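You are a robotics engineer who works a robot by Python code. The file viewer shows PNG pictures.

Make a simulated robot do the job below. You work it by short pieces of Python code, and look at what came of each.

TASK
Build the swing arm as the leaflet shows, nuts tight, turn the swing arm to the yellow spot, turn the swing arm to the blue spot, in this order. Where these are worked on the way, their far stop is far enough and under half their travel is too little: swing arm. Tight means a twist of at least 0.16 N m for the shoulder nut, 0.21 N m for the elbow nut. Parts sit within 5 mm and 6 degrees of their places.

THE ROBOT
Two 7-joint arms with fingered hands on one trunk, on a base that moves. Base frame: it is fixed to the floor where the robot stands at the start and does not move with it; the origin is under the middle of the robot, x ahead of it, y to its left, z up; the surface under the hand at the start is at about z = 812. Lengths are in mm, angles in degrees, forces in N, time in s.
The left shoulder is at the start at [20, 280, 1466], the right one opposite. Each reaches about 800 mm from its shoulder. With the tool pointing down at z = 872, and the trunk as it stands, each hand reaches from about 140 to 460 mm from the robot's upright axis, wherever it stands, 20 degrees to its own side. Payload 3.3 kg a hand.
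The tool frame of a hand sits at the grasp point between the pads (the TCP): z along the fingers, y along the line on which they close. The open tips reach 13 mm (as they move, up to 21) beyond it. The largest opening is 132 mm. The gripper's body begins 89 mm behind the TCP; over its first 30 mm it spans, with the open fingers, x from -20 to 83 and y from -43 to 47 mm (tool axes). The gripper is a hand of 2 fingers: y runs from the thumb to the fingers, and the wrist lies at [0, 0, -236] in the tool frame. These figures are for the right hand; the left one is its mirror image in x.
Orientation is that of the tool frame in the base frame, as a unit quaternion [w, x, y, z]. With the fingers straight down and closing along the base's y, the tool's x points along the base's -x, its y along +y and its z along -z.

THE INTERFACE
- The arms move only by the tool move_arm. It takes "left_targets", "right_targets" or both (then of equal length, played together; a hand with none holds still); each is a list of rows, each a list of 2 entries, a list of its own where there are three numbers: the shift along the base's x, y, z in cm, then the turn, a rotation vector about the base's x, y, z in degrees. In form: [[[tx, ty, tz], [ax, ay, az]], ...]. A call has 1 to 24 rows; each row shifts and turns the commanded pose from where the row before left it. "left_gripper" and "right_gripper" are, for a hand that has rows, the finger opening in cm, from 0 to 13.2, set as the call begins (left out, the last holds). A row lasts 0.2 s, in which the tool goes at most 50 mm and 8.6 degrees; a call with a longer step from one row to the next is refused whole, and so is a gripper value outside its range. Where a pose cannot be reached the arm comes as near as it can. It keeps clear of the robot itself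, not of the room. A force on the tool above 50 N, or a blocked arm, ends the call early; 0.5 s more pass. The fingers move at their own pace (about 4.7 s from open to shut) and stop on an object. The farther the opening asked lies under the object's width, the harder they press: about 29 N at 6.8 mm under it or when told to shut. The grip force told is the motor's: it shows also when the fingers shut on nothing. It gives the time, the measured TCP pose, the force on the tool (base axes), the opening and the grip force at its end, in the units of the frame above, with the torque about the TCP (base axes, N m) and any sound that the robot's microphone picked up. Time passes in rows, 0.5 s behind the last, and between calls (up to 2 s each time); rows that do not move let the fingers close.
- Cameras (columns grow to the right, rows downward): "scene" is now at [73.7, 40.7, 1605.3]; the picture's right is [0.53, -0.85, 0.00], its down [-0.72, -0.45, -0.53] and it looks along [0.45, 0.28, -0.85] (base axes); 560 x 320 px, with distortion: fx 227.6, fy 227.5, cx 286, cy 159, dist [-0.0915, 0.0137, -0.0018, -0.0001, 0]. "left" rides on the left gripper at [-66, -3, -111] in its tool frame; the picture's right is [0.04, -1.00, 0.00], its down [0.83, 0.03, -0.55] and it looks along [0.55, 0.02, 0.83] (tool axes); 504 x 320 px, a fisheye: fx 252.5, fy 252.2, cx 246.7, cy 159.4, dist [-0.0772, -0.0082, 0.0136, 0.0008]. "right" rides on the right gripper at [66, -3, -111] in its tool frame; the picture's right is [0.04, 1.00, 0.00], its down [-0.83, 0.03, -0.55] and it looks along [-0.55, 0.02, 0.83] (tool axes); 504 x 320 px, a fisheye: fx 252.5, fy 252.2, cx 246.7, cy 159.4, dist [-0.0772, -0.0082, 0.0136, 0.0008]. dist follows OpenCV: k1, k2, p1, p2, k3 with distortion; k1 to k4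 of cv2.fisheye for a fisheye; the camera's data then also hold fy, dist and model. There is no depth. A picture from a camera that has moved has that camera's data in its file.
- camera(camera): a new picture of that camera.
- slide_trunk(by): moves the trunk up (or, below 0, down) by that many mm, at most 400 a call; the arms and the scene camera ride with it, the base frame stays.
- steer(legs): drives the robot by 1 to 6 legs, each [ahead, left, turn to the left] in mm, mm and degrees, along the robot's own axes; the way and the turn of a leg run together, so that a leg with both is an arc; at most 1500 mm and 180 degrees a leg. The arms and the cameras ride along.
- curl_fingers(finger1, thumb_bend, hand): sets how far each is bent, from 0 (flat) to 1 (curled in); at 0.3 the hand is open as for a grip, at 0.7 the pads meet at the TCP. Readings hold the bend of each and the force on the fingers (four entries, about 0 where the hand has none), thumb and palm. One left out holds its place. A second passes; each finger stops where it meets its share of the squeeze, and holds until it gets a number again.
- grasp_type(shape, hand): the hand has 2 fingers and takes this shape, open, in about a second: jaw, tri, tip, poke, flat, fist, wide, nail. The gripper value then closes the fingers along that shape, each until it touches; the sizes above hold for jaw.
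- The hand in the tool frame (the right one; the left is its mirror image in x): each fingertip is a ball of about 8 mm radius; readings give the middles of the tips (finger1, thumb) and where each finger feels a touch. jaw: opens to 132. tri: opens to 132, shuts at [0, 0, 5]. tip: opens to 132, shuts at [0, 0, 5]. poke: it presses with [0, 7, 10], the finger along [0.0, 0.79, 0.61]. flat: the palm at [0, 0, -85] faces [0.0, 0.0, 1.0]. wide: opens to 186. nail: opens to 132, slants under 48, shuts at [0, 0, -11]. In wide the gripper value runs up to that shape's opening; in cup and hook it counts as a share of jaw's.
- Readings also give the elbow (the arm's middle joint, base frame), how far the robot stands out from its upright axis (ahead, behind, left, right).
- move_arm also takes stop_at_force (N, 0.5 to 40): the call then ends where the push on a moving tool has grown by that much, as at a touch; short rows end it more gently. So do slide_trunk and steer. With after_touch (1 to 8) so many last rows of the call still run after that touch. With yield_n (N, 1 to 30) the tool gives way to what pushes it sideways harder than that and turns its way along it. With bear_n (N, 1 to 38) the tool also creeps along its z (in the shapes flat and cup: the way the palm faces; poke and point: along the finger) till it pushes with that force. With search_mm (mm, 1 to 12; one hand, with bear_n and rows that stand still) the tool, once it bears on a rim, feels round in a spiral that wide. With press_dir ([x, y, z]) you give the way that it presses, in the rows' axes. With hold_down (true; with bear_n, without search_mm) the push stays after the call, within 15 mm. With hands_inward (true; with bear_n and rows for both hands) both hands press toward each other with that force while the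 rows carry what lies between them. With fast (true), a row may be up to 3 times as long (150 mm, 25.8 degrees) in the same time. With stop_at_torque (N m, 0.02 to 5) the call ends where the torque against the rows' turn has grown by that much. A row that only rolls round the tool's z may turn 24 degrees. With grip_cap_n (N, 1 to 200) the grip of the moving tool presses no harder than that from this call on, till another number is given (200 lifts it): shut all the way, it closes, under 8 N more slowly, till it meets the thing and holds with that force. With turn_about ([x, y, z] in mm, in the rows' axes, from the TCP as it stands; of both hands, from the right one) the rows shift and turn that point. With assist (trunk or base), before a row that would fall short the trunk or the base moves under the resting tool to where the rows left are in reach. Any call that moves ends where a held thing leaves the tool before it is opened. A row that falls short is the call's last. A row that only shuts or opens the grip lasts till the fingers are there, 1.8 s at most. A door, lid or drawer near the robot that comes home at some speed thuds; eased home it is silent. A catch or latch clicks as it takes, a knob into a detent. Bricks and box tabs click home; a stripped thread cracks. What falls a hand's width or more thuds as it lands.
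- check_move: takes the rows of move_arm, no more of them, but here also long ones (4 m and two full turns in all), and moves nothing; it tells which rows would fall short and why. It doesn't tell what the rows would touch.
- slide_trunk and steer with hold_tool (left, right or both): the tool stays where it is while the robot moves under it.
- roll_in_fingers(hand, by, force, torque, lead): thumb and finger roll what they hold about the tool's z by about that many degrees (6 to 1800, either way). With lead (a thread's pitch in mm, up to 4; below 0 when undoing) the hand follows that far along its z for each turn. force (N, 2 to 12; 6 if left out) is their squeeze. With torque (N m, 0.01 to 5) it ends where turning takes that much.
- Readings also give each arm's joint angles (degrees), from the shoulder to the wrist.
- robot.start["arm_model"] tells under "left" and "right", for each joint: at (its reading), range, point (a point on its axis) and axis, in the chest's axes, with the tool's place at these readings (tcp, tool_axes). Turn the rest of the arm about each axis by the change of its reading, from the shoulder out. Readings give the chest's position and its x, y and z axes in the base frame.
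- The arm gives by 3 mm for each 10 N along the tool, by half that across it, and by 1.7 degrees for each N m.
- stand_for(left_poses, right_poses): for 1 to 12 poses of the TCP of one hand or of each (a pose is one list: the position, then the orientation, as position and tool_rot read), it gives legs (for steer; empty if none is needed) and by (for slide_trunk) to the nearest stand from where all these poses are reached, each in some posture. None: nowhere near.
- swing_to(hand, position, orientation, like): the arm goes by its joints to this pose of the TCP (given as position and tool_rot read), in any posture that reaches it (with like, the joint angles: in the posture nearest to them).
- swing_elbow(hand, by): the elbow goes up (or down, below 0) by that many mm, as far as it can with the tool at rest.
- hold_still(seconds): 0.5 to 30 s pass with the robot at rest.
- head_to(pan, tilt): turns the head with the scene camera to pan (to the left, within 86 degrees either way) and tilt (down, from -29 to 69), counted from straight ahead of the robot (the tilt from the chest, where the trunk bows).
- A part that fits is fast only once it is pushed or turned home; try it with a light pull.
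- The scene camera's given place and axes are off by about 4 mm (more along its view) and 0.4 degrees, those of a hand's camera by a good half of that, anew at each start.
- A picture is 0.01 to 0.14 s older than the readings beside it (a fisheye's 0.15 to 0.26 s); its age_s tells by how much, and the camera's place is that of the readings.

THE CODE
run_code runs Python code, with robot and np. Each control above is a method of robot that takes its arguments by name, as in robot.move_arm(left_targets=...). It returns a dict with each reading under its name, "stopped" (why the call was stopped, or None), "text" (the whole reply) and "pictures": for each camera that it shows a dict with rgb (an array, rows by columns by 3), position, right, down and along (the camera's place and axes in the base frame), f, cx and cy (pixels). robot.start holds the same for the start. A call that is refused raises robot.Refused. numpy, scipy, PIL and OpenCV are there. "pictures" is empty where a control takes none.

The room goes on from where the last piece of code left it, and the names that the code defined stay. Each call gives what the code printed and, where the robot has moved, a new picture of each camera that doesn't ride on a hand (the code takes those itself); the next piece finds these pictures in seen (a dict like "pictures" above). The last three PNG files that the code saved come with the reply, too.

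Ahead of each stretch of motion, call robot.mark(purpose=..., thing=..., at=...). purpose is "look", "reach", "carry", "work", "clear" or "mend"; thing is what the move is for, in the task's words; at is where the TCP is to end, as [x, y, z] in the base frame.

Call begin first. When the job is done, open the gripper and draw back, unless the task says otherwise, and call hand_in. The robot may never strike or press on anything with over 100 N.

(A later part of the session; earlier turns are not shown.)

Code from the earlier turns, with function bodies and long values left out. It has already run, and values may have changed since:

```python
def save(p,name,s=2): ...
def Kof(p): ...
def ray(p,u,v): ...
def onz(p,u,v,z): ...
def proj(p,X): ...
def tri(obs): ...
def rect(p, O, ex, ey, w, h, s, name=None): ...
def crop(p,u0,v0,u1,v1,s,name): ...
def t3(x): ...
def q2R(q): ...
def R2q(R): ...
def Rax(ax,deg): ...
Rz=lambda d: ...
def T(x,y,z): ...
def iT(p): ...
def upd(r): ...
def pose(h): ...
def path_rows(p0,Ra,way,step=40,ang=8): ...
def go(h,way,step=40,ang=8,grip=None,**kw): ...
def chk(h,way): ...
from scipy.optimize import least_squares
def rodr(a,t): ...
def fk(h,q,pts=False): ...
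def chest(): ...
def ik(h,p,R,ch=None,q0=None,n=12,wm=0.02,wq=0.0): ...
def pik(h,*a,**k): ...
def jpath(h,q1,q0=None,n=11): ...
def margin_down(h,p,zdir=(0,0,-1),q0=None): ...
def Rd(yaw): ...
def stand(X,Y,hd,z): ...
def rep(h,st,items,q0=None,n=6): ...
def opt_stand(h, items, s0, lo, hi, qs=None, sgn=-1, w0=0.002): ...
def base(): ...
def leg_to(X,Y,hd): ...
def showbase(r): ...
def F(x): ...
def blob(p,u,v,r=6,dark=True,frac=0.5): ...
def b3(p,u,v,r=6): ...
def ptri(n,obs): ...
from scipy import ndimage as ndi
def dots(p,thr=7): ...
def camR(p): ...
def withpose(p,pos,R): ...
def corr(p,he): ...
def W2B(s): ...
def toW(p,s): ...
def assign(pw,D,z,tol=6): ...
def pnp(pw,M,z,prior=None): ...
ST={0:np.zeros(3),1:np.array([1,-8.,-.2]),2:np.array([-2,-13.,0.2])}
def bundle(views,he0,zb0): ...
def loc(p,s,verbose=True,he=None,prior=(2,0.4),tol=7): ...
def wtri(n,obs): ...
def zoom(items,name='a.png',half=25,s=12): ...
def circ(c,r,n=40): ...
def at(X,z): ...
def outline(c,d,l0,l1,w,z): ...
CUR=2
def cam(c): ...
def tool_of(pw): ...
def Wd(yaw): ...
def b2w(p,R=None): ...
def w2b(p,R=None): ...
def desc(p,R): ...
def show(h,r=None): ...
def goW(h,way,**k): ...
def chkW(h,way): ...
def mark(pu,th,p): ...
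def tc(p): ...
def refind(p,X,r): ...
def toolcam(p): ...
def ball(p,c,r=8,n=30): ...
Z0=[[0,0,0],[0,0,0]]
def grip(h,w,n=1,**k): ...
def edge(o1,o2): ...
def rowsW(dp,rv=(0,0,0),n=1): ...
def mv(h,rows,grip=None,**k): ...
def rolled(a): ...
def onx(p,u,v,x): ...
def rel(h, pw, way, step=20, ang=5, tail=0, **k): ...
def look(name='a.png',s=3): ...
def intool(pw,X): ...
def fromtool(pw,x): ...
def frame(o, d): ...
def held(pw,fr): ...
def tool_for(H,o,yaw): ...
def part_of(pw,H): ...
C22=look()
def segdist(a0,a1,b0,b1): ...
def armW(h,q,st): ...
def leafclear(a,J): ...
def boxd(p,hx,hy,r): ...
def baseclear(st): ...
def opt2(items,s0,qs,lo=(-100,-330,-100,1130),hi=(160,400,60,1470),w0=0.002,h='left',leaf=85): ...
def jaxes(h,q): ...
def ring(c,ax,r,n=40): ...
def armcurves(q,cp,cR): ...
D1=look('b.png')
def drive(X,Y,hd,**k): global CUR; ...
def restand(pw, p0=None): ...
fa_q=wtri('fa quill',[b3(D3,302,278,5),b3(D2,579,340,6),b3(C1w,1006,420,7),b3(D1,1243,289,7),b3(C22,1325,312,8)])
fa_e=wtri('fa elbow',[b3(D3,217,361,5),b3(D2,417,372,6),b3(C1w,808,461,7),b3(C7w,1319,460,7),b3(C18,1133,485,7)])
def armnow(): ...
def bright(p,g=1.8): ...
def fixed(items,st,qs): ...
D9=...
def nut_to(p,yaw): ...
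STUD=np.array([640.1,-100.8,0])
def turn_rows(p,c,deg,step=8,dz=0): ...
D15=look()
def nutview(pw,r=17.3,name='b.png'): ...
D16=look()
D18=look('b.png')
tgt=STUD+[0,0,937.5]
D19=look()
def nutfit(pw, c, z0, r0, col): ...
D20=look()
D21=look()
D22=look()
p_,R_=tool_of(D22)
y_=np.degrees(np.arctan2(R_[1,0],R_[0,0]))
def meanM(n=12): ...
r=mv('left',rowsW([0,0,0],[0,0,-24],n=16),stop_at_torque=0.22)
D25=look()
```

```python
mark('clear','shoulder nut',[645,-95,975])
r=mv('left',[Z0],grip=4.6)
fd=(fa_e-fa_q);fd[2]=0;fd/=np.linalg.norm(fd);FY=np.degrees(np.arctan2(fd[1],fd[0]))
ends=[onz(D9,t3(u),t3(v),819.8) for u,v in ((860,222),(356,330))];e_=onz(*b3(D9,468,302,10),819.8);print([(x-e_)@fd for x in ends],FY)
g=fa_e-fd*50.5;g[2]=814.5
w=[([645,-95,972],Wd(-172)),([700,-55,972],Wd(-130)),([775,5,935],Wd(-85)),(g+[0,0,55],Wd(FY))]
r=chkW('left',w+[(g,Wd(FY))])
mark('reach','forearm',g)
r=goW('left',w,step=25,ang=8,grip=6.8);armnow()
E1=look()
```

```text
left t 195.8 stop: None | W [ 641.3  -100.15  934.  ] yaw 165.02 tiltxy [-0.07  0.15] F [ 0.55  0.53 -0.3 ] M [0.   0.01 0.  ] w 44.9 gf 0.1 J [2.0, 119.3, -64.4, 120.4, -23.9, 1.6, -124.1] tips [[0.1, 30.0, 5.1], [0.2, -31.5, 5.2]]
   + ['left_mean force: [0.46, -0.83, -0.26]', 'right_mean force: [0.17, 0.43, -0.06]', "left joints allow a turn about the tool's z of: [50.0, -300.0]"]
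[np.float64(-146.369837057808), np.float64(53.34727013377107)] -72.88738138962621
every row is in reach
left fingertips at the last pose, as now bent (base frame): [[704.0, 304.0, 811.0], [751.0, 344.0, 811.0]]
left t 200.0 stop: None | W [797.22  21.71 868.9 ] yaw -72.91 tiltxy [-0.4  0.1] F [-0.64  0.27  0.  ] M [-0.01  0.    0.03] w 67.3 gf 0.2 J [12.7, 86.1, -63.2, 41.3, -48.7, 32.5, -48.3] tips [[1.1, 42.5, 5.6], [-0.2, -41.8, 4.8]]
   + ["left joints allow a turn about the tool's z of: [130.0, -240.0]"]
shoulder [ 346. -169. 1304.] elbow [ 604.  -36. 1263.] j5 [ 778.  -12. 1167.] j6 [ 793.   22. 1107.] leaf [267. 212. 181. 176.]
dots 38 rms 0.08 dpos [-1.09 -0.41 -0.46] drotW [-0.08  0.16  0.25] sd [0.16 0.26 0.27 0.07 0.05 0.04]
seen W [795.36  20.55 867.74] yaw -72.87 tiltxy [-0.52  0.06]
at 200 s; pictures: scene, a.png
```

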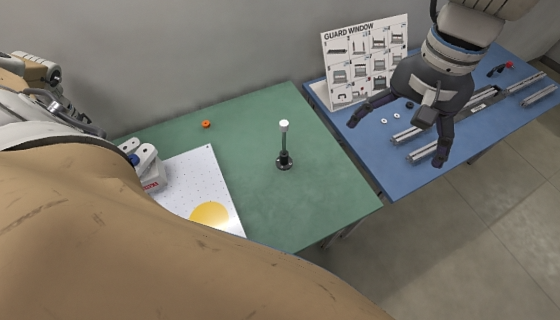

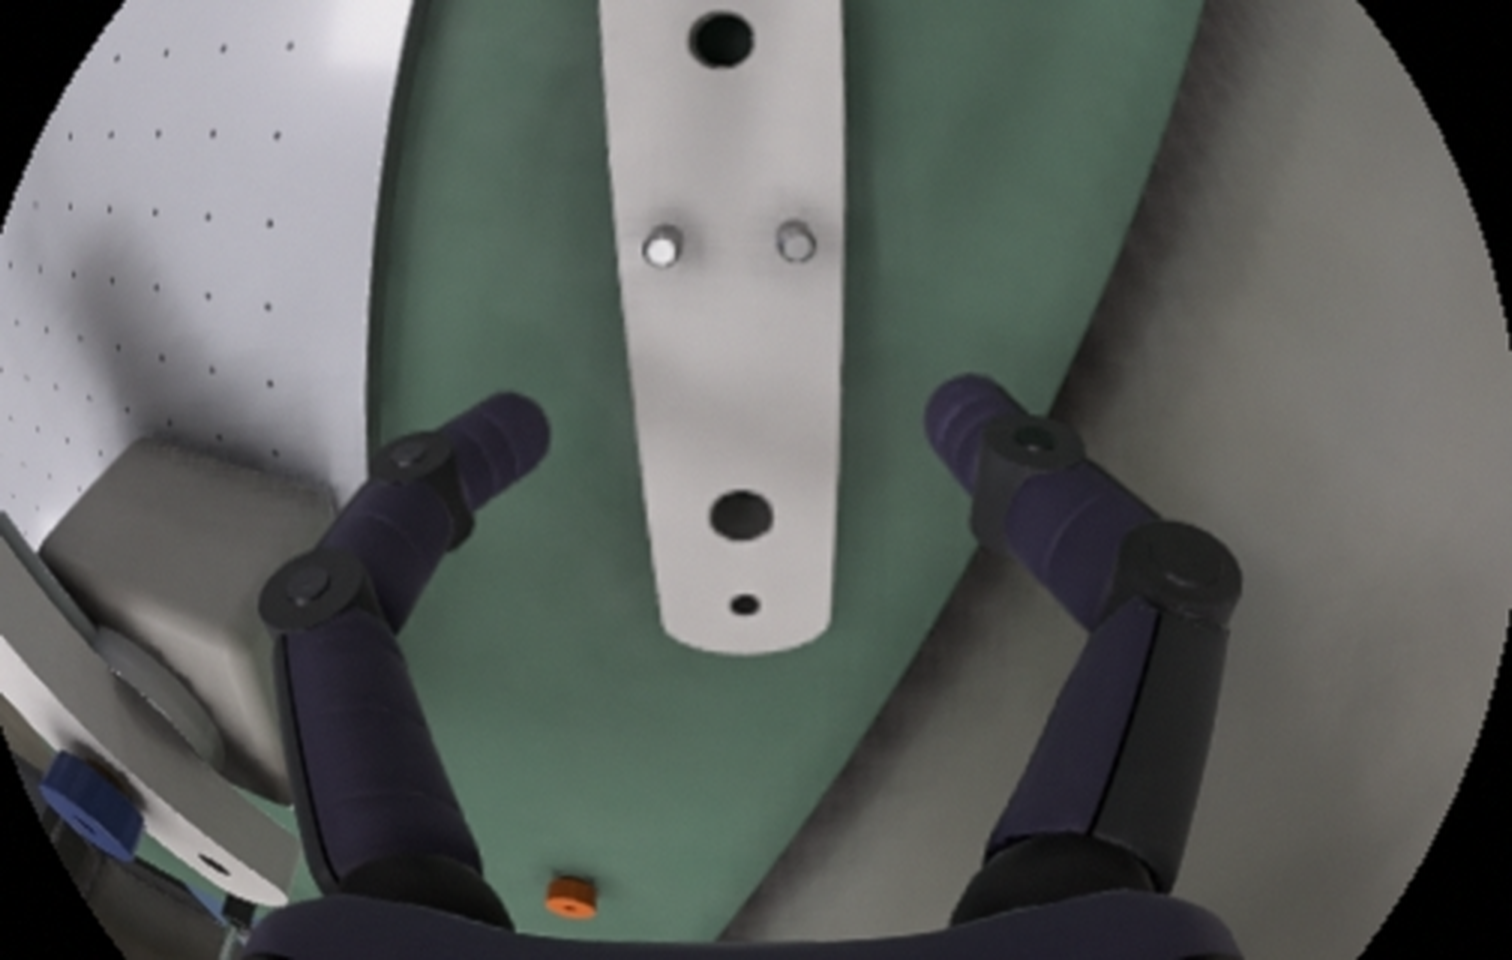

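```python
a=onz(*b3(E1,741,515,14),819.8);b=onz(*b3(E1,721,40,13),819.8);print(a,b)
fd=(a-b)/np.linalg.norm(a-b);FY=np.degrees(np.arctan2(fd[1],fd[0]));g=a-fd*47.3;g[2]=815.3
r=rel('left',E1,[(g+[0,0,22],Wd(FY)),(g,Wd(FY))],step=11,tail=1,grip=6.2)
E2=look();print(g-tool_of(E2)[0])
ept=wtri('pin top',[(C22,t3(833),t3(135)),(D1,t3(814),t3(132)),(D15,t3(369),t3(18)),(D16,t3(358),t3(13)),(D18,t3(694),t3(744)),(D25,t3(487),t3(700))])
est=wtri('stud tip',[(D15,t3(173),t3(43)),(D16,t3(162),t3(38)),(D18,t3(755),t3(860)),(D25,t3(500),t3(831)),(D1,t3(733),t3(0))])
print(np.linalg.norm((ept-est)[:2]),np.degrees(np.arctan2(*(ept-est)[[1,0]])),np.linalg.norm((est-STUD)[:2]),np.degrees(np.arctan2(*(STUD-est)[[1,0]])))
cs=[circ(est,2.3),circ(at(est,937.5),7.5),circ(at(est,919),7.5),circ(ept,3),circ(at(ept,919),4)]
zoom([(D16,90,25,cs),(D18,243,260,cs),(D25,168,250,cs),(D1,255,28,cs)],'b.png',half=40,s=6)
```

```text
[809.52 -28.   819.8 ] [774.4   86.37 819.8 ]
left t 201.6 stop: None | W [797.05  17.98 816.2 ] yaw -72.91 tiltxy [0.41 0.06] F [ 0.46 -0.2  -0.6 ] M [-0.   -0.03  0.01] w 61.7 gf 0.0 J [21.7, 74.3, -76.8, 25.7, -43.8, 36.7, -49.2] tips [[0.3, 38.6, 5.0], [0.1, -39.7, 3.7]]
   + ["left joints allow a turn about the tool's z of: [170.0, -220.0]"]
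dots 12 rms 0.04 dpos [-0.49 -0.78 -1.32] drotW [0.03 0.12 0.12] sd [0.29 0.37 0.35 0.12 0.11 0.08]
seen W [794.83  17.15 816.53] yaw -72.96 tiltxy [0.33 0.05]
[ 0.8   0.06 -1.23]
pin top [581.34 -15.38 929.65] [0.7, 0.7, 0.2, 0.6, 0.5, 0.8]
stud tip [550.8   -6.1  952.22] [0.3, 0.7, 0.3, 0.8, 0.7]
31.915185521718335 -16.90507559139167 130.16462836083326 -46.68161482789885
at 202 s; pictures: scene, a.png, b.png
```

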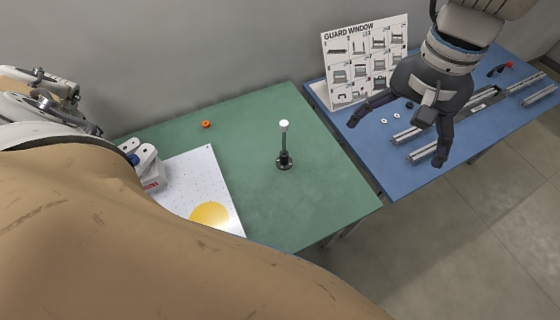

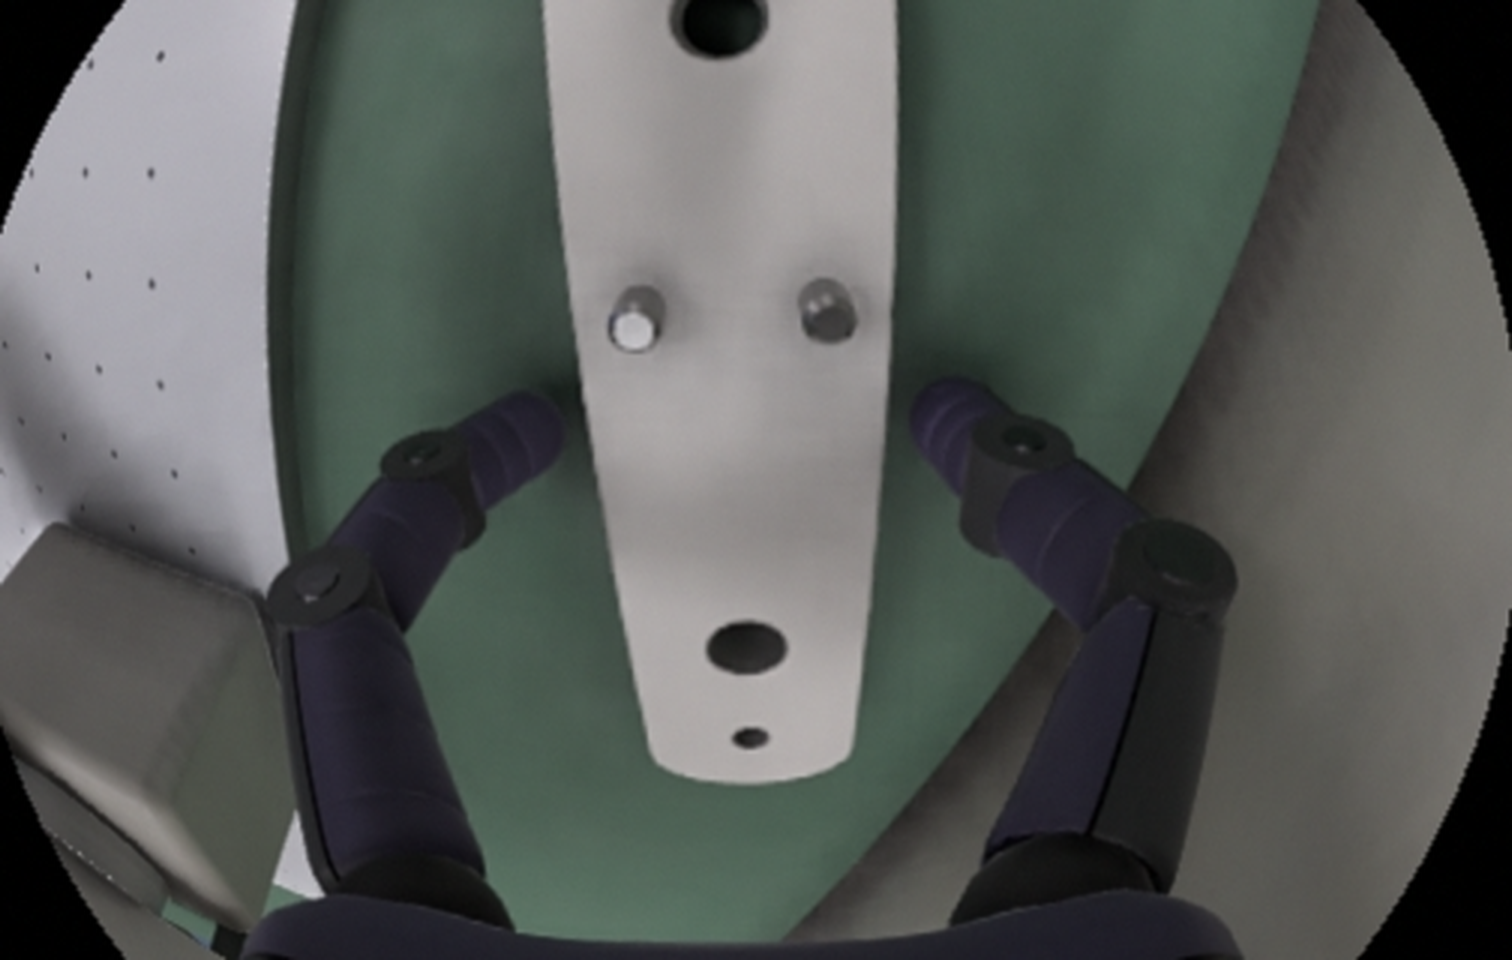

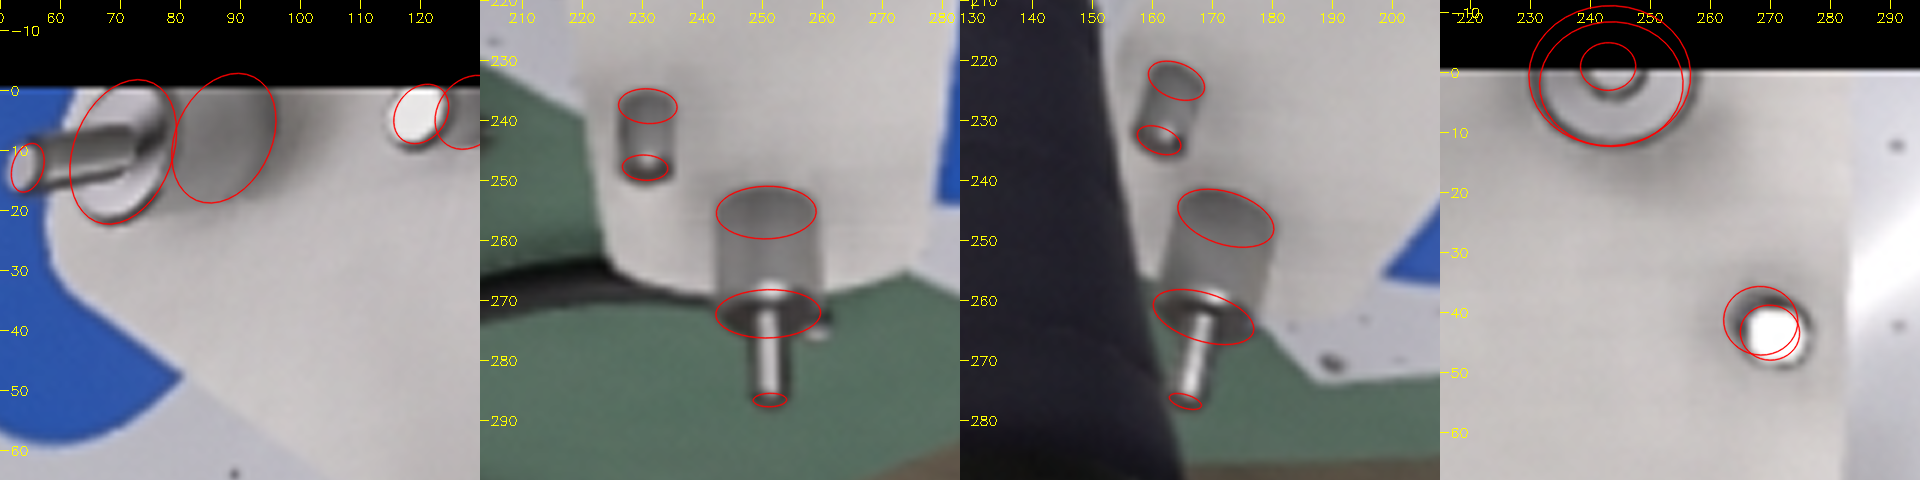

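```python
r=mv('left',rowsW([0.4,0,-1.2])+[Z0]*4,grip=4.0,grip_cap_n=20)
E3=look('b.png')
def fahole(p): return b3(p,746,647,17),b3(p,750,737,9)
o1,o2=fahole(E3);print(o1[1:],o2[1:]);a=onz(*o1,819.8);b=onz(*o2,819.8);print(a,b,np.linalg.norm(a-b))
mark('carry','forearm',[505.5,7.6,934.5])
w=[(g+[0,0,15],Wd(FY)),([780,8,900],Wd(-72)),([745,0,965],Wd(-69)),([700,-3,985],Wd(-66)),([625,0,985],Wd(-60))]
r=chkW('left',w+[([505,8,985],Wd(-17)),([505,8,934],Wd(-17))])
if 'every row' in r['text']:
    r=rel('left',E3,w,step=15,ang=3,tail=1);armnow()
    E4=look();o1,o2=fahole(E4);print(o1[1:],o2[1:])
```

```text
left t 202.9 stop: None | W [796.77  16.57 815.  ] yaw -72.90 tiltxy [0.42 0.22] F [ 0.06  0.41 -0.4 ] M [0.   0.03 0.01] w 45.5 gf 20.1 J [22.1, 74.0, -77.5, 25.3, -43.5, 36.9, -48.9] tips [[-0.2, 29.1, 4.8], [-0.8, -30.6, 3.3]]
   + ['left_mean force: [0.05, 0.11, 0.05]', 'left_touch: [[-0.6, 24.1, 5.6], [-0.1, -26.1, 4.3]]', 'right_mean force: [0.08, 0.01, 0.0]', "left joints allow a turn about the tool's z of: [170.0, -220.0]"]
dots 12 rms 0.04 dpos [-1.59  0.   -1.01] drotW [0.15 0.12 0.03] sd [0.29 0.36 0.35 0.12 0.11 0.08]
seen W [795.11  16.78 815.28] yaw -72.99 tiltxy [0.36 0.2 ]
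(np.float64(248.58032280976752), np.float64(216.67002008376394)) (np.float64(249.87502982021124), np.float64(246.79480080098895))
[809.71 -27.93 819.8 ] [819.13 -58.87 819.8 ] 32.337809773674266
every row is in reach
left fingertips at the last pose, as now bent (base frame): [[466.0, 170.0, 931.0], [460.0, 229.0, 932.0]]
left t 207.6 stop: None | W [625.98   1.19 986.2 ] yaw -59.84 tiltxy [ 0.1  -0.24] F [ 0.08 -0.58 -1.5 ] M [0.   0.   0.03] w 45.2 gf 20.0 J [7.8, 132.1, -90.9, 119.1, -6.7, 12.7, -3.6] tips [[-0.2, 29.1, 4.8], [-0.8, -30.6, 3.3]]
   + ['left_touch: [[0.0, 23.9, 4.9], [-0.3, -25.2, 4.1]]', "left joints allow a turn about the tool's z of: [180.0, -180.0]"]
shoulder [ 346. -169. 1305.] elbow [ 534.  -25. 1477.] j5 [ 606.   -6. 1292.] j6 [ 619.    3. 1223.] leaf [452. 272. 210. 141.]
dots 66 rms 0.14 dpos [ 1.18  0.29 -1.35] drotW [-0.21  0.21 -0.03] sd [0.24 0.29 0.22 0.04 0.04 0.03]
seen W [625.16  -0.86 984.42] yaw -59.93 tiltxy [-0.04 -0.37]
(np.float64(248.5315073413263), np.float64(216.331749805281)) (np.float64(249.67362859178343), np.float64(246.24359415815718))
at 208 s; pictures: scene, b.png, a.png
```

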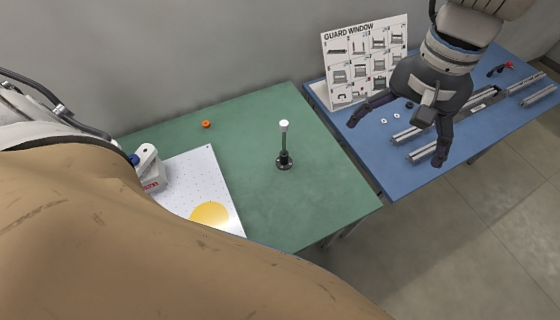

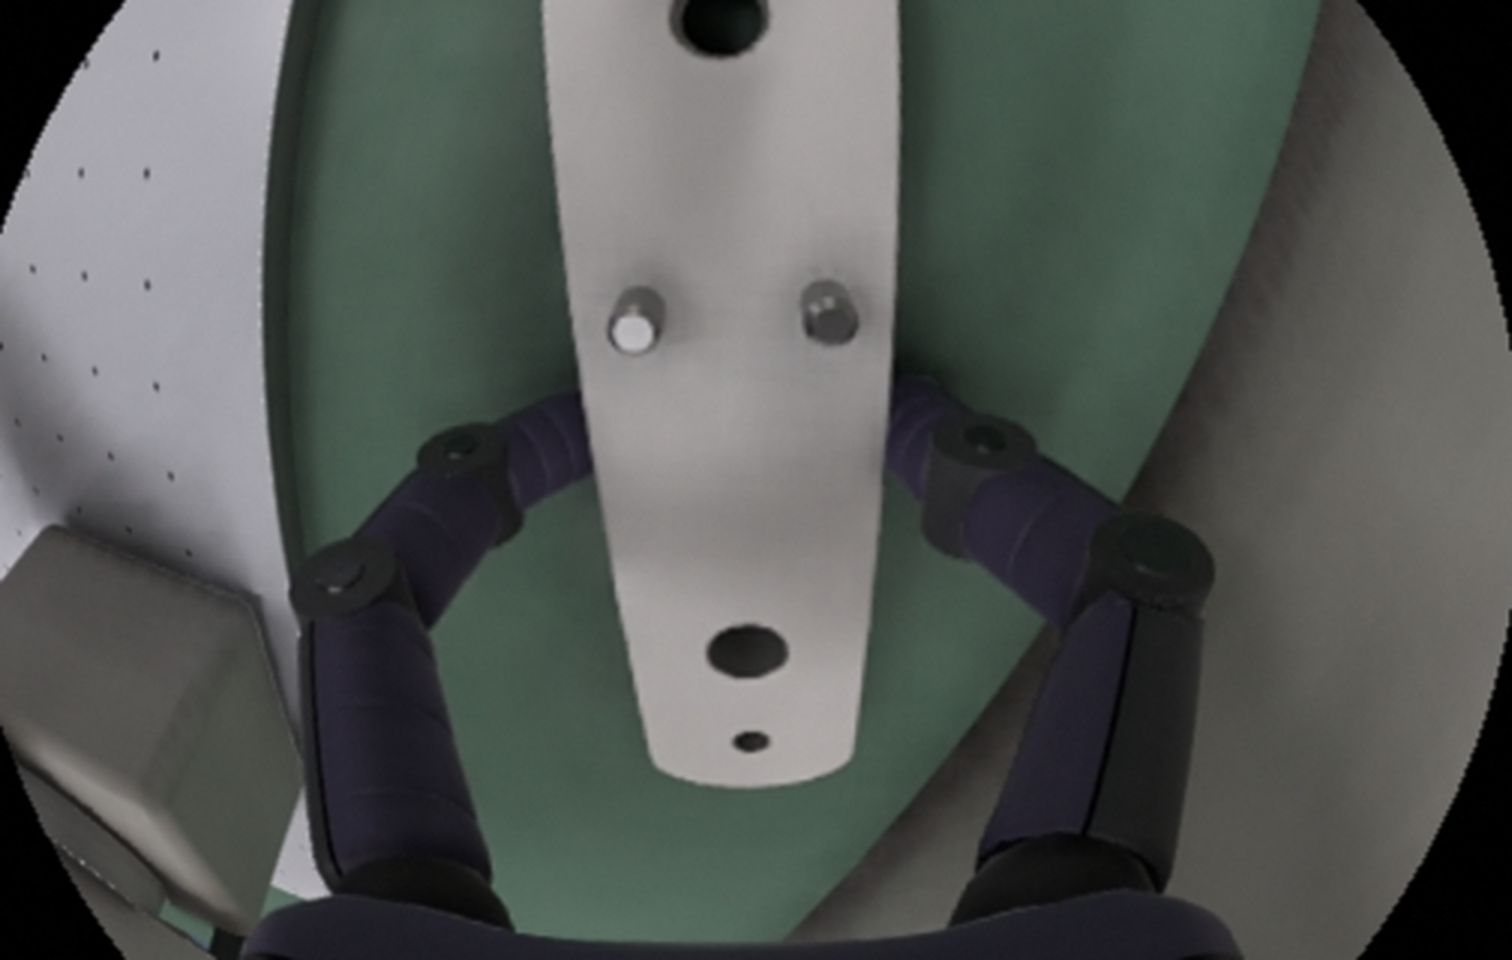

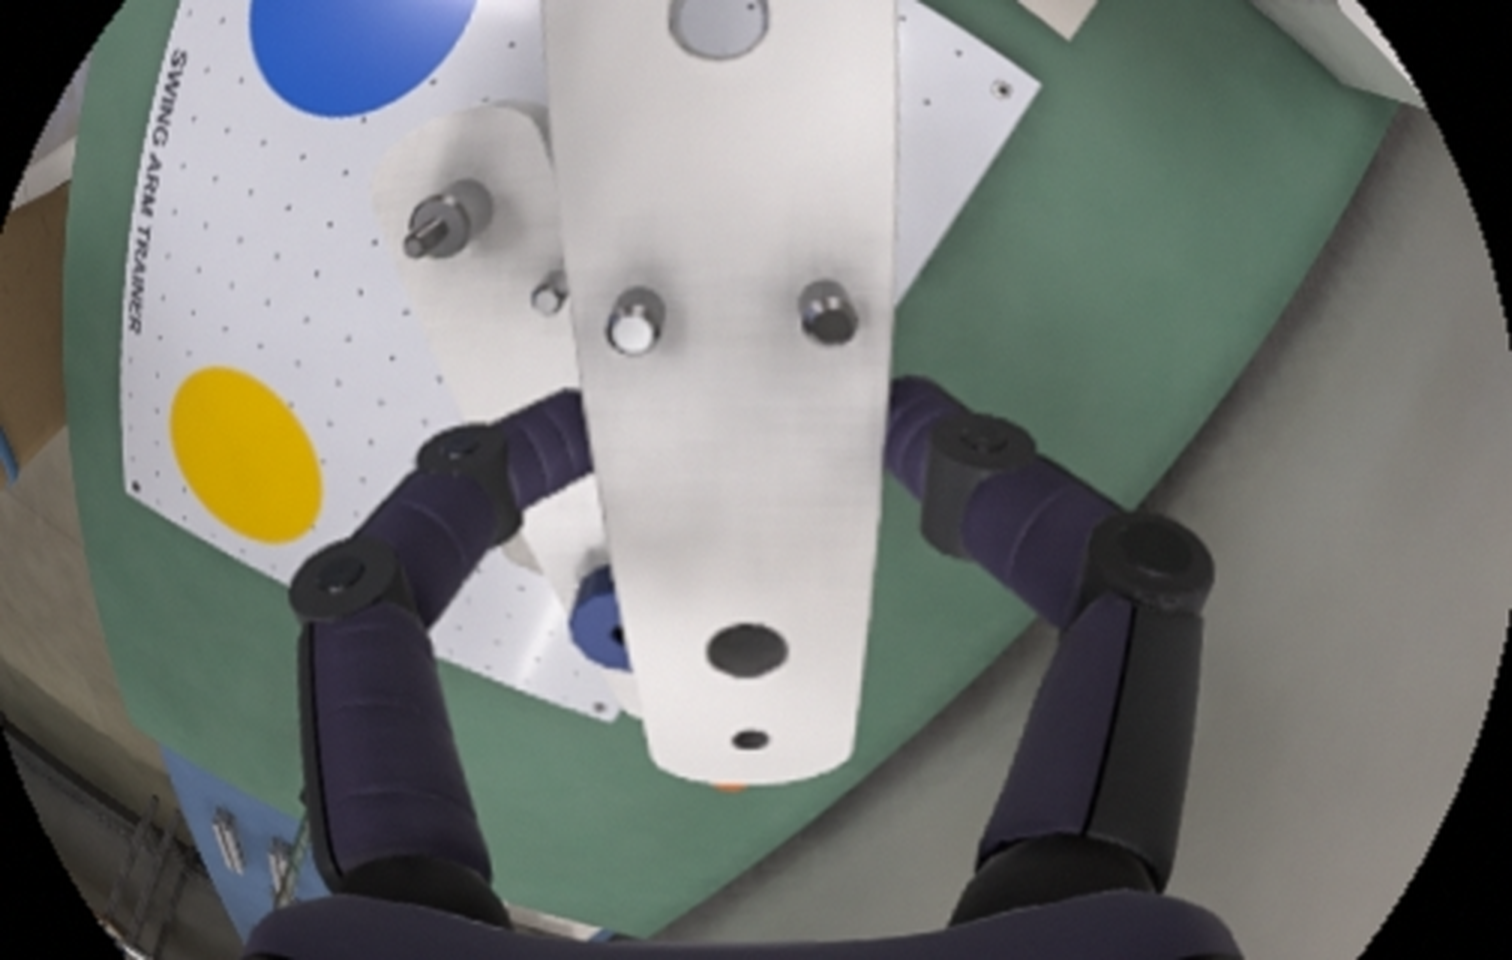

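```python
print(onz(E4,t3(412),t3(247),952.3),onz(E4,t3(545),t3(300),929.7))
ept=wtri('pin top',[(E4,t3(545),t3(300)),(D25,t3(487),t3(700))]);est=wtri('stud tip',[(E4,t3(412),t3(247)),(D25,t3(500),t3(831))])
est=np.array([550.8,-6.1,952.3]);ept=np.array([581.4,-15.4,929.7])
cs=[circ(est,2.3),circ(at(est,937.5),7.5),circ(at(est,919),7.5),circ(ept,3),circ(at(ept,919),4)]
zoom([(E4,160,85,cs),(E4,160,85)],'b.png',half=32,s=13)
```

```text
[550.87  -6.35 952.3 ] [581.43 -15.8  929.7 ]
pin top [581.32 -16.06 929.3 ] [0.1, 0.1]
stud tip [550.62  -6.66 951.84] [0.1, 0.1]
at 208 s; pictures: b.png
```

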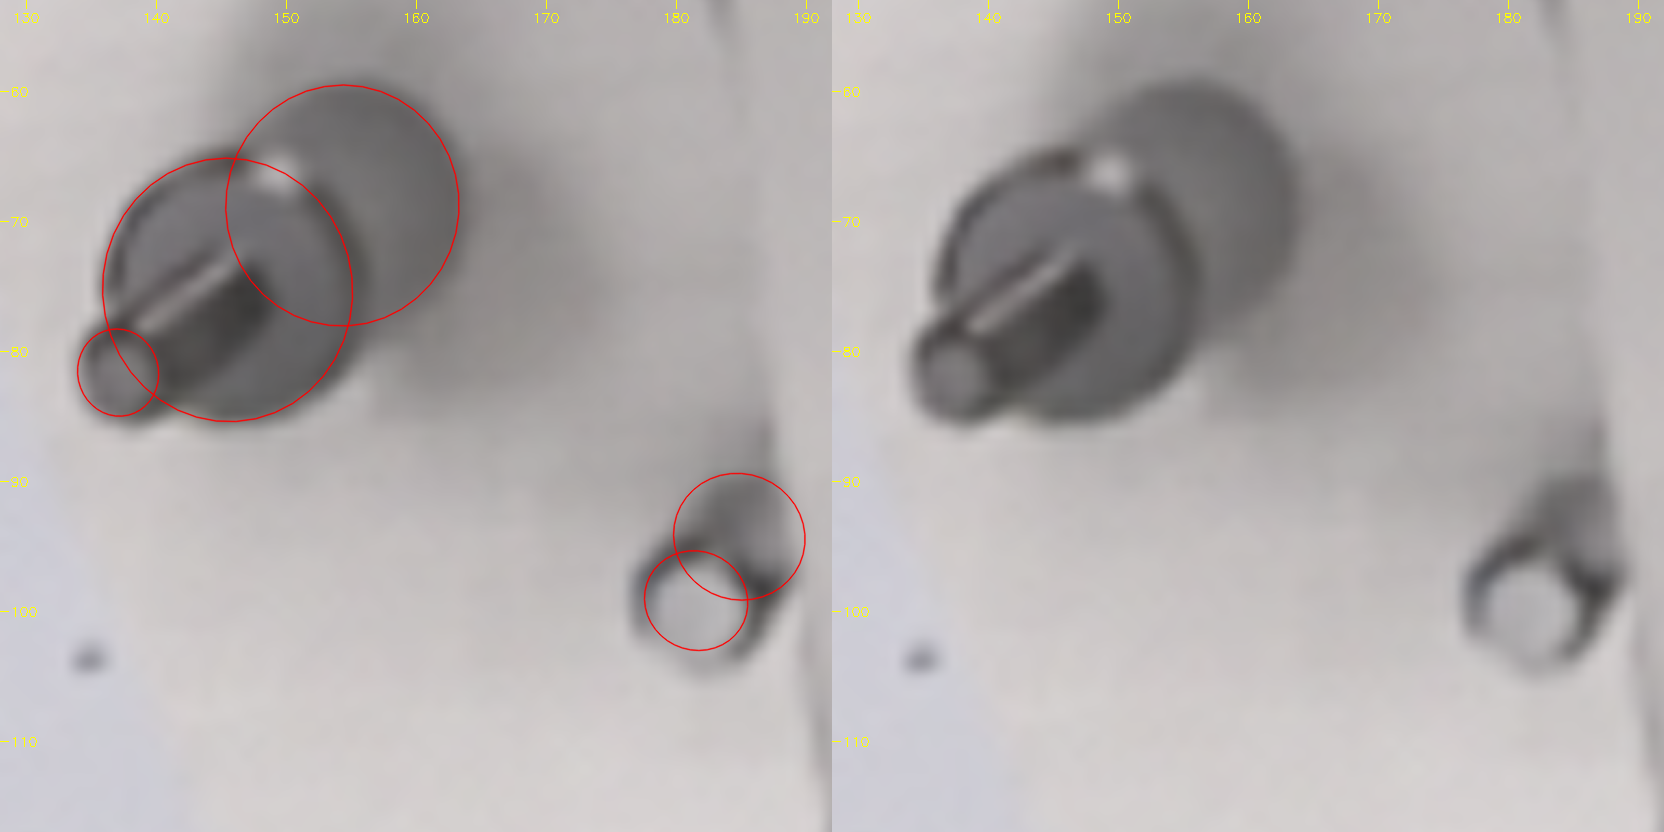

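```python
EL=np.array([550.9,-6.25,0]);FAY=-17.15
H=held(E3,frame(a,fd));print(H)
r=rel('left',E4,[([565,4,985],Wd(-38)),tool_for(H,EL+[0,0,983],FAY)],step=14,ang=4.5,tail=2);armnow()
E5=look('b.png');print('part',desc(*part_of(E5,H)));o1,o2=fahole(E5);print(o1[1:],o2[1:])
if not r['stopped'] and abs(o1[2]-216.4)<1:
    r=rel('left',E5,[tool_for(H,EL+[0,0,977],FAY),tool_for(H,EL+[0,0,963],FAY)],step=5,ang=3,tail=2,stop_at_force=4)
    E6=look();print('part',desc(*part_of(E6,H)));o1,o2=fahole(E6);print(o1[1:],o2[1:])
```

```text
(array([-47.02,  -0.83,  -4.52]), array([[ 1.  , -0.  , -0.  ],
       [-0.  , -1.  ,  0.01],
       [-0.  , -0.01, -1.  ]]))
left t 210.1 stop: None | W [508.28   7.49 980.7 ] yaw -16.81 tiltxy [0.13 0.69] F [ 0.41 -0.06 -1.6 ] M [0.02 0.04 0.04] w 45.2 gf 20.1 J [17.0, 137.2, -112.6, 139.2, -1.1, -5.1, 25.0] tips [[-0.2, 29.1, 4.8], [-0.8, -30.6, 3.3]]
   + ['left_mean force: [0.22, -0.35, -1.43]', 'left_touch: [[0.5, 23.4, 4.7], [-0.4, -26.3, 4.2]]', 'right_mean force: [0.33, 0.05, 0.0]', "left joints allow a turn about the tool's z of: [190.0, -140.0]"]
shoulder [ 345. -169. 1305.] elbow [ 495.    2. 1489.] j5 [ 505.   10. 1290.] j6 [ 502.    6. 1219.] leaf [462. 300. 256. 205.]
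dots 70 rms 0.10 dpos [-0.65 -0.37 -0.17] drotW [-0.06  0.04  0.13] sd [0.19 0.24 0.13 0.05 0.03 0.02]
seen W [506.76   6.15 980.88] yaw -16.95 tiltxy [0.15 0.6 ]
part W [551.99  -6.73 985.45] yaw -16.89 tiltxy [-0.11 -0.18]
(np.float64(248.50097726384308), np.float64(216.35242406887207)) (np.float64(249.7352166967042), np.float64(246.2298412084757))
left t 211.8 stop: None | W [505.41   6.86 958.5 ] yaw -17.50 tiltxy [-0.08  0.76] F [ 0.14  1.35 -1.1 ] M [-0.02 -0.01  0.01] w 45.2 gf 20.1 J [19.5, 131.9, -115.3, 137.2, -0.1, -8.7, 24.2] tips [[-0.2, 29.1, 4.8], [-0.8, -30.6, 3.3]]
   + ['left_mean force: [0.01, 0.14, -1.97]', 'left_touch: [[-0.3, 23.6, 5.4], [-0.6, -25.9, 4.4]]', 'right_mean force: [0.14, -0.02, -0.01]', "left joints allow a turn about the tool's z of: [190.0, -140.0]"]
dots 77 rms 0.10 dpos [-0.77 -0.06 -0.47] drotW [0.03 0.18 0.03] sd [0.15 0.2  0.11 0.04 0.03 0.01]
seen W [505.65   6.91 958.05] yaw -17.49 tiltxy [-0.11  0.68]
part W [550.77  -6.41 962.4 ] yaw -17.43 tiltxy [ 0.15 -0.27]
(np.float64(248.47405668075663), np.float64(216.4276006560802)) (np.float64(249.75271013354285), np.float64(246.1718643623986))
at 212 s; pictures: scene, b.png, a.png
```

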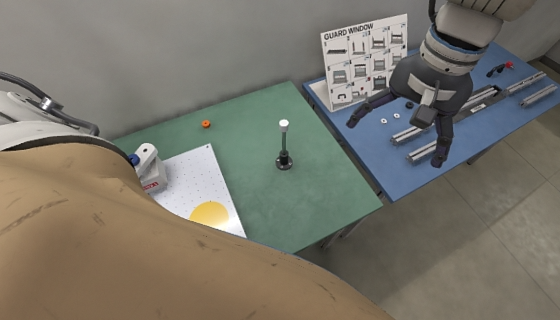

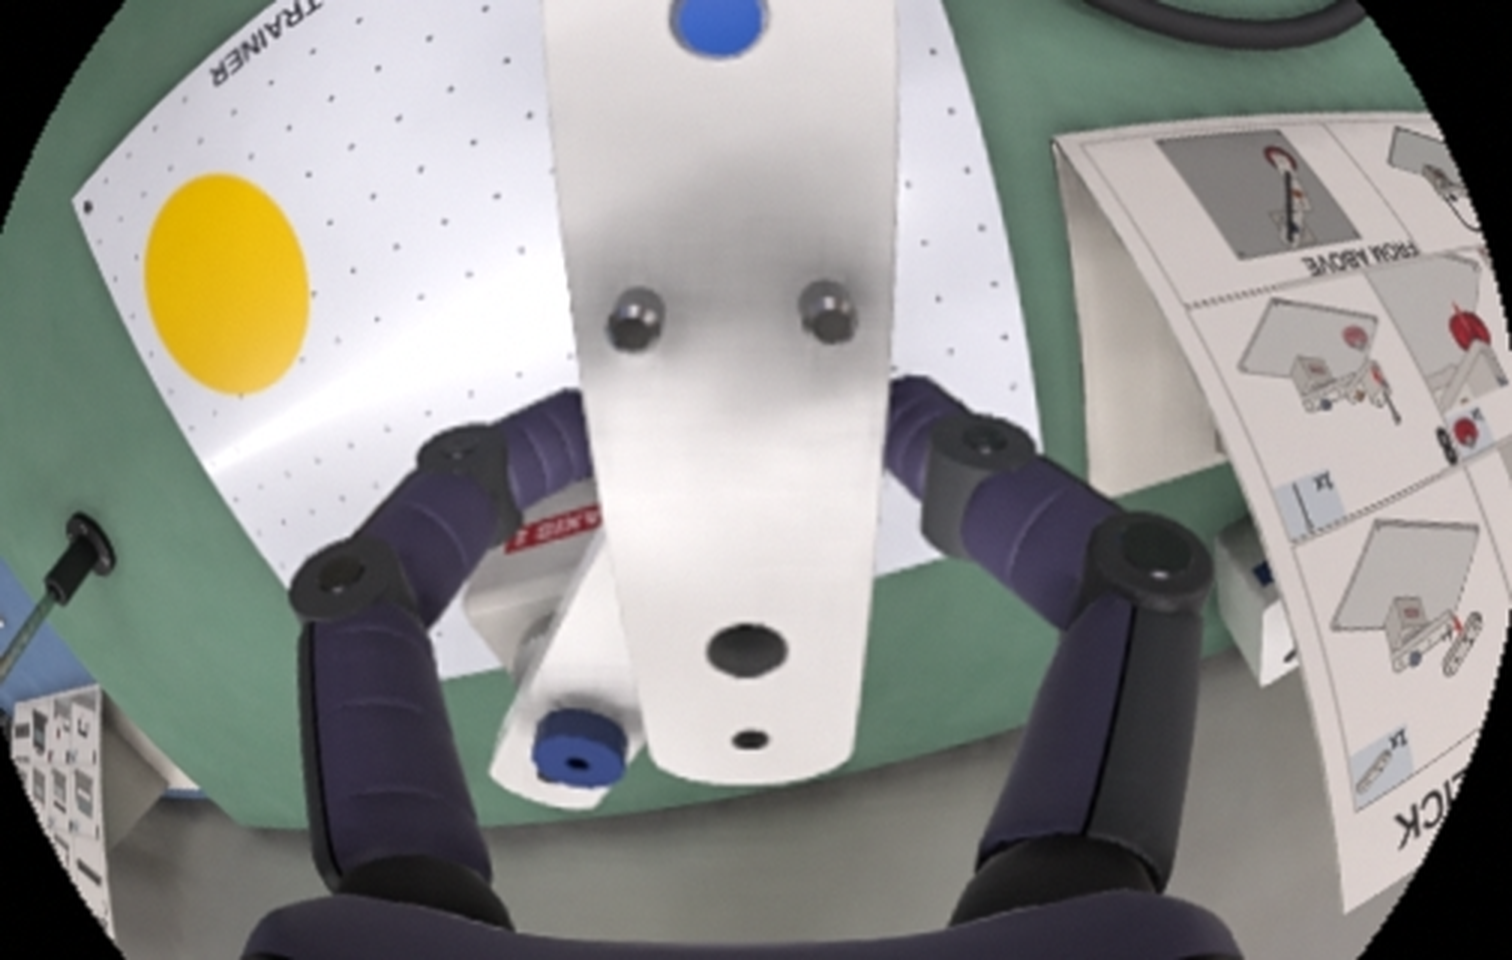

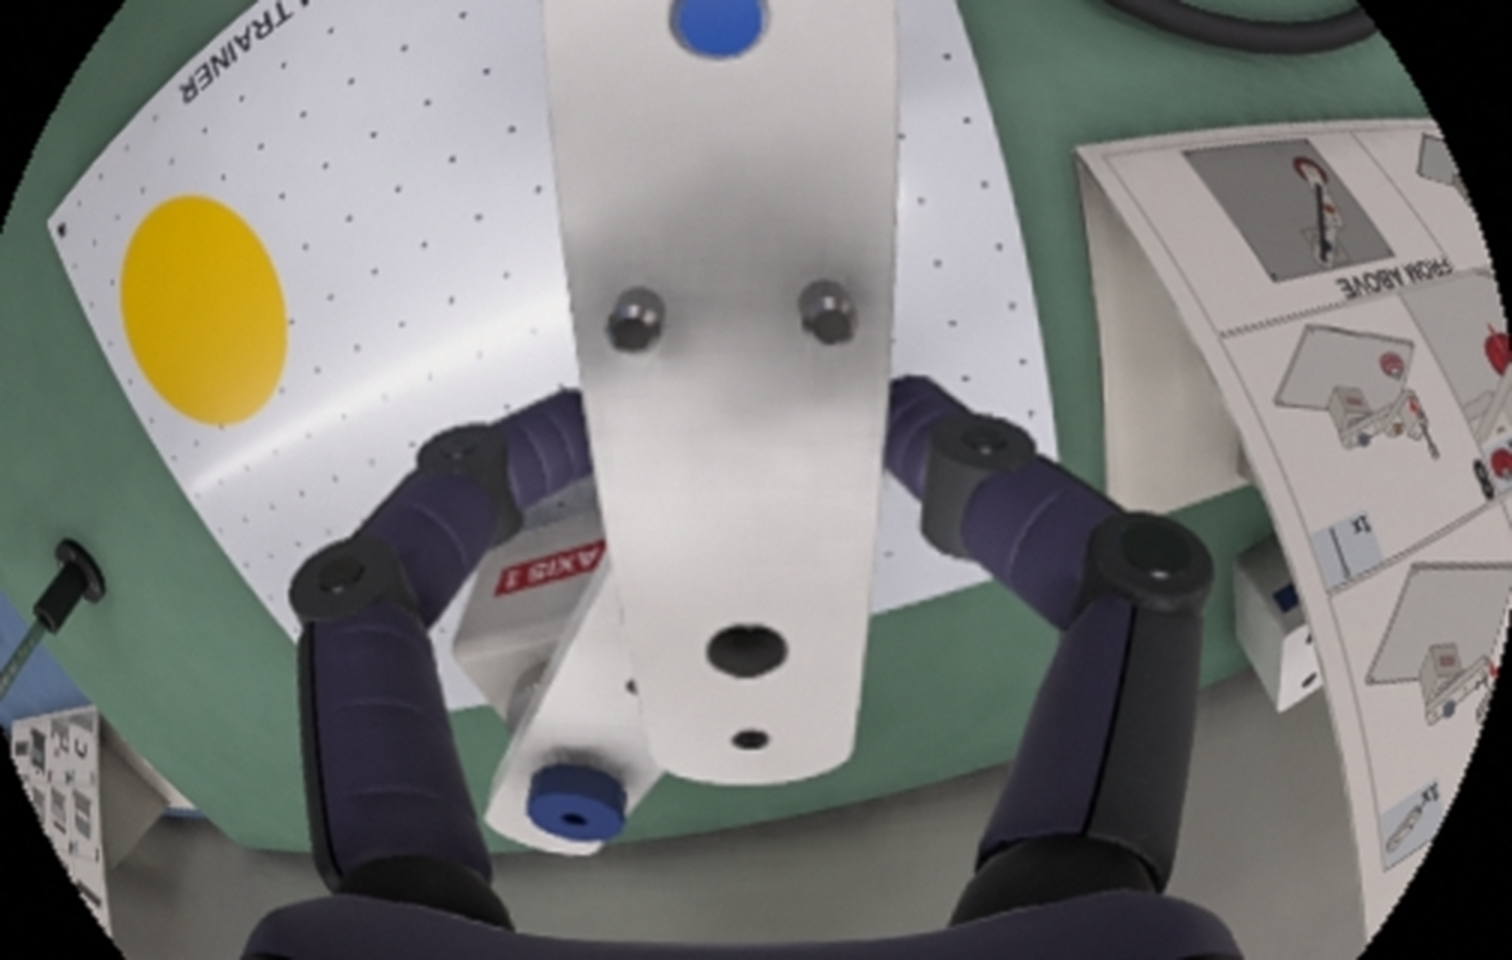

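```python
r=rel('left',E6,[tool_for(H,EL+[0,0,952],FAY)],step=2,ang=3,tail=1,stop_at_force=2.5)
E7=look();print('part',desc(*part_of(E7,H)));o1,o2=fahole(E7);print(o1[1:],o2[1:])
```

```text
left t 213.4 stop: None | W [505.53   7.14 947.6 ] yaw -16.93 tiltxy [-0.07  0.15] F [-0.42 -0.47 -1.3 ] M [-0.01  0.03  0.04] w 45.2 gf 20.2 J [20.9, 129.5, -117.1, 136.1, 1.0, -9.8, 24.2] tips [[-0.2, 29.1, 4.8], [-0.8, -30.6, 3.3]]
   + ['left_touch: [[0.9, 24.8, 5.4], [0.3, -26.2, 3.7]]', "left joints allow a turn about the tool's z of: [190.0, -140.0]"]
dots 83 rms 0.11 dpos [-1.02  0.33 -0.53] drotW [-0.15 -0.07  0.27] sd [0.14 0.17 0.1  0.04 0.02 0.01]
seen W [504.48   6.39 947.93] yaw -16.90 tiltxy [ 0.13 -0.02]
part W [549.72  -6.41 952.62] yaw -16.84 tiltxy [-0.09  0.44]
(np.float64(248.4618369447013), np.float64(216.42813548213377)) (np.float64(249.80245619864286), np.float64(246.1988792475495))
at 213 s; pictures: scene, a.png
```

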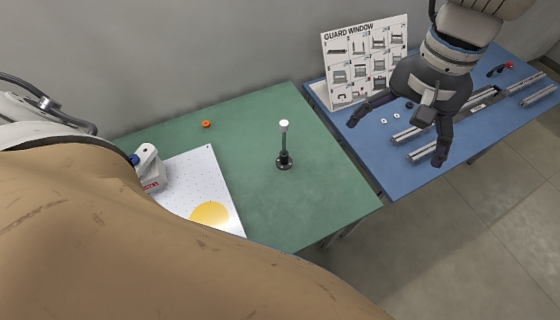

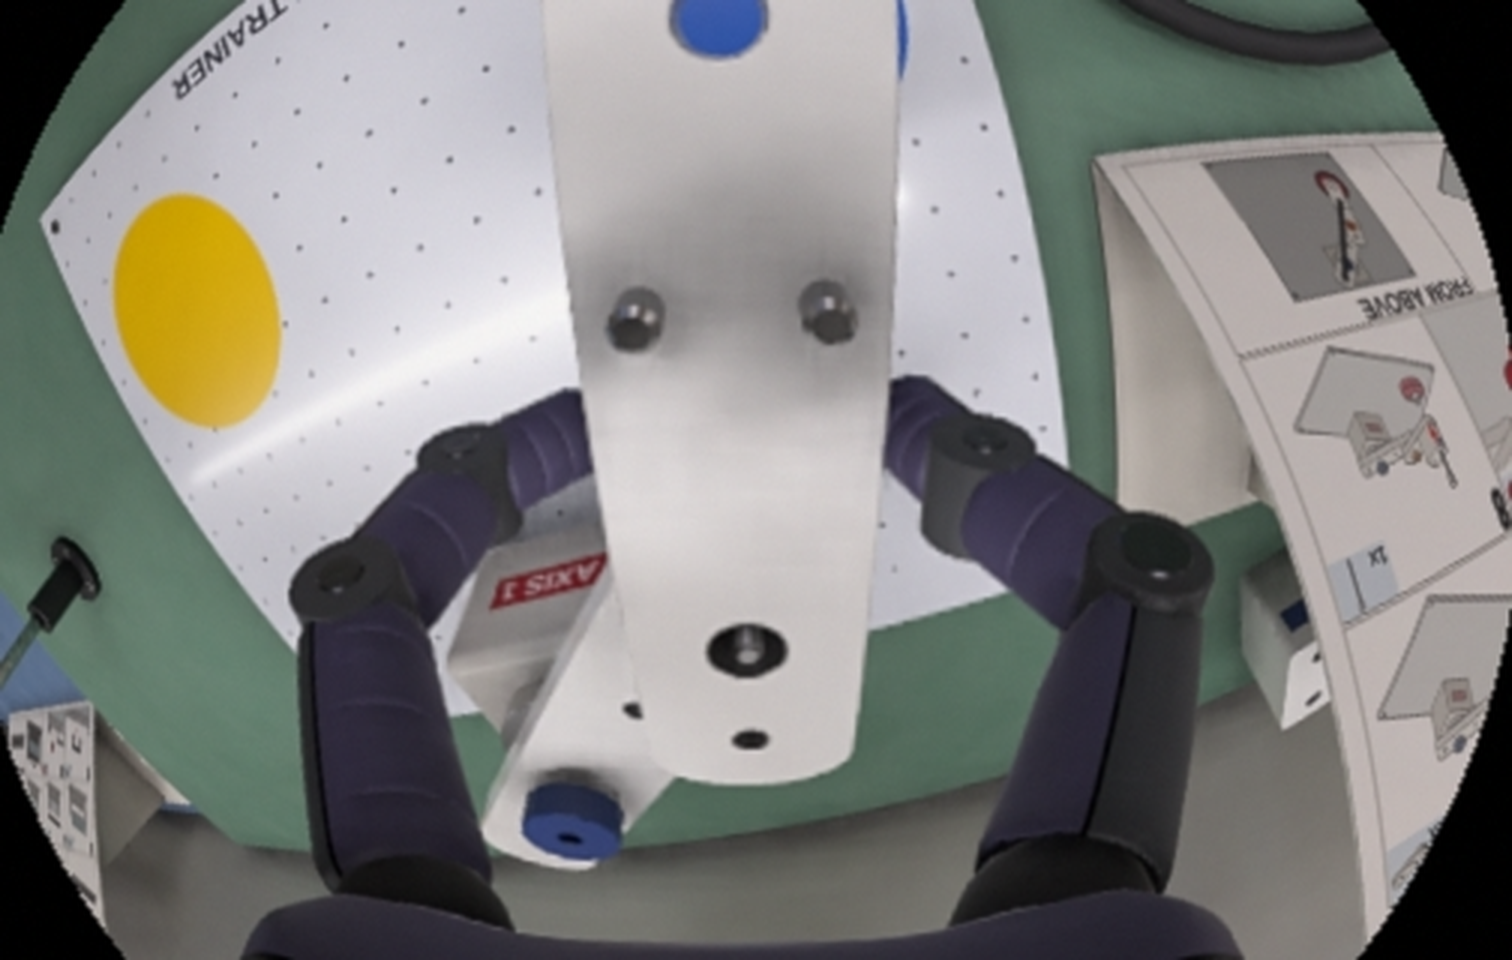

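```python
r=mv('left',rowsW([0.4,0.3,-2],[0,0,-0.3])+rowsW([0,0,-11.5],n=7)+[Z0],stop_at_force=4)
E8=look();print('part',desc(*part_of(E8,H)));o2=b3(E8,750,740,9);print(o2[1:])
```

```text
left t 215.4 stop: None | W [504.86   7.86 935.6 ] yaw -17.50 tiltxy [0.08 0.21] F [-0.2  0.3 -0.4] M [ 0.01 -0.    0.06] w 45.2 gf 19.6 J [22.3, 126.5, -118.9, 134.4, 1.9, -11.2, 23.6] tips [[-0.2, 29.1, 4.8], [-0.8, -30.6, 3.3]]
   + ['left_touch: [[-0.2, 23.7, 4.6], [-0.2, -25.7, 3.6]]', "left joints allow a turn about the tool's z of: [190.0, -150.0]"]
dots 76 rms 0.09 dpos [ 0.44 -0.29  0.02] drotW [-0.01  0.14  0.04] sd [0.13 0.16 0.1  0.04 0.02 0.01]
seen W [505.     7.53 934.22] yaw -17.58 tiltxy [-0.11  0.21]
part W [550.11  -5.82 938.67] yaw -17.52 tiltxy [0.15 0.2 ]
(np.float64(249.65711864624387), np.float64(247.81967465687472))
at 215 s; pictures: scene, a.png
```

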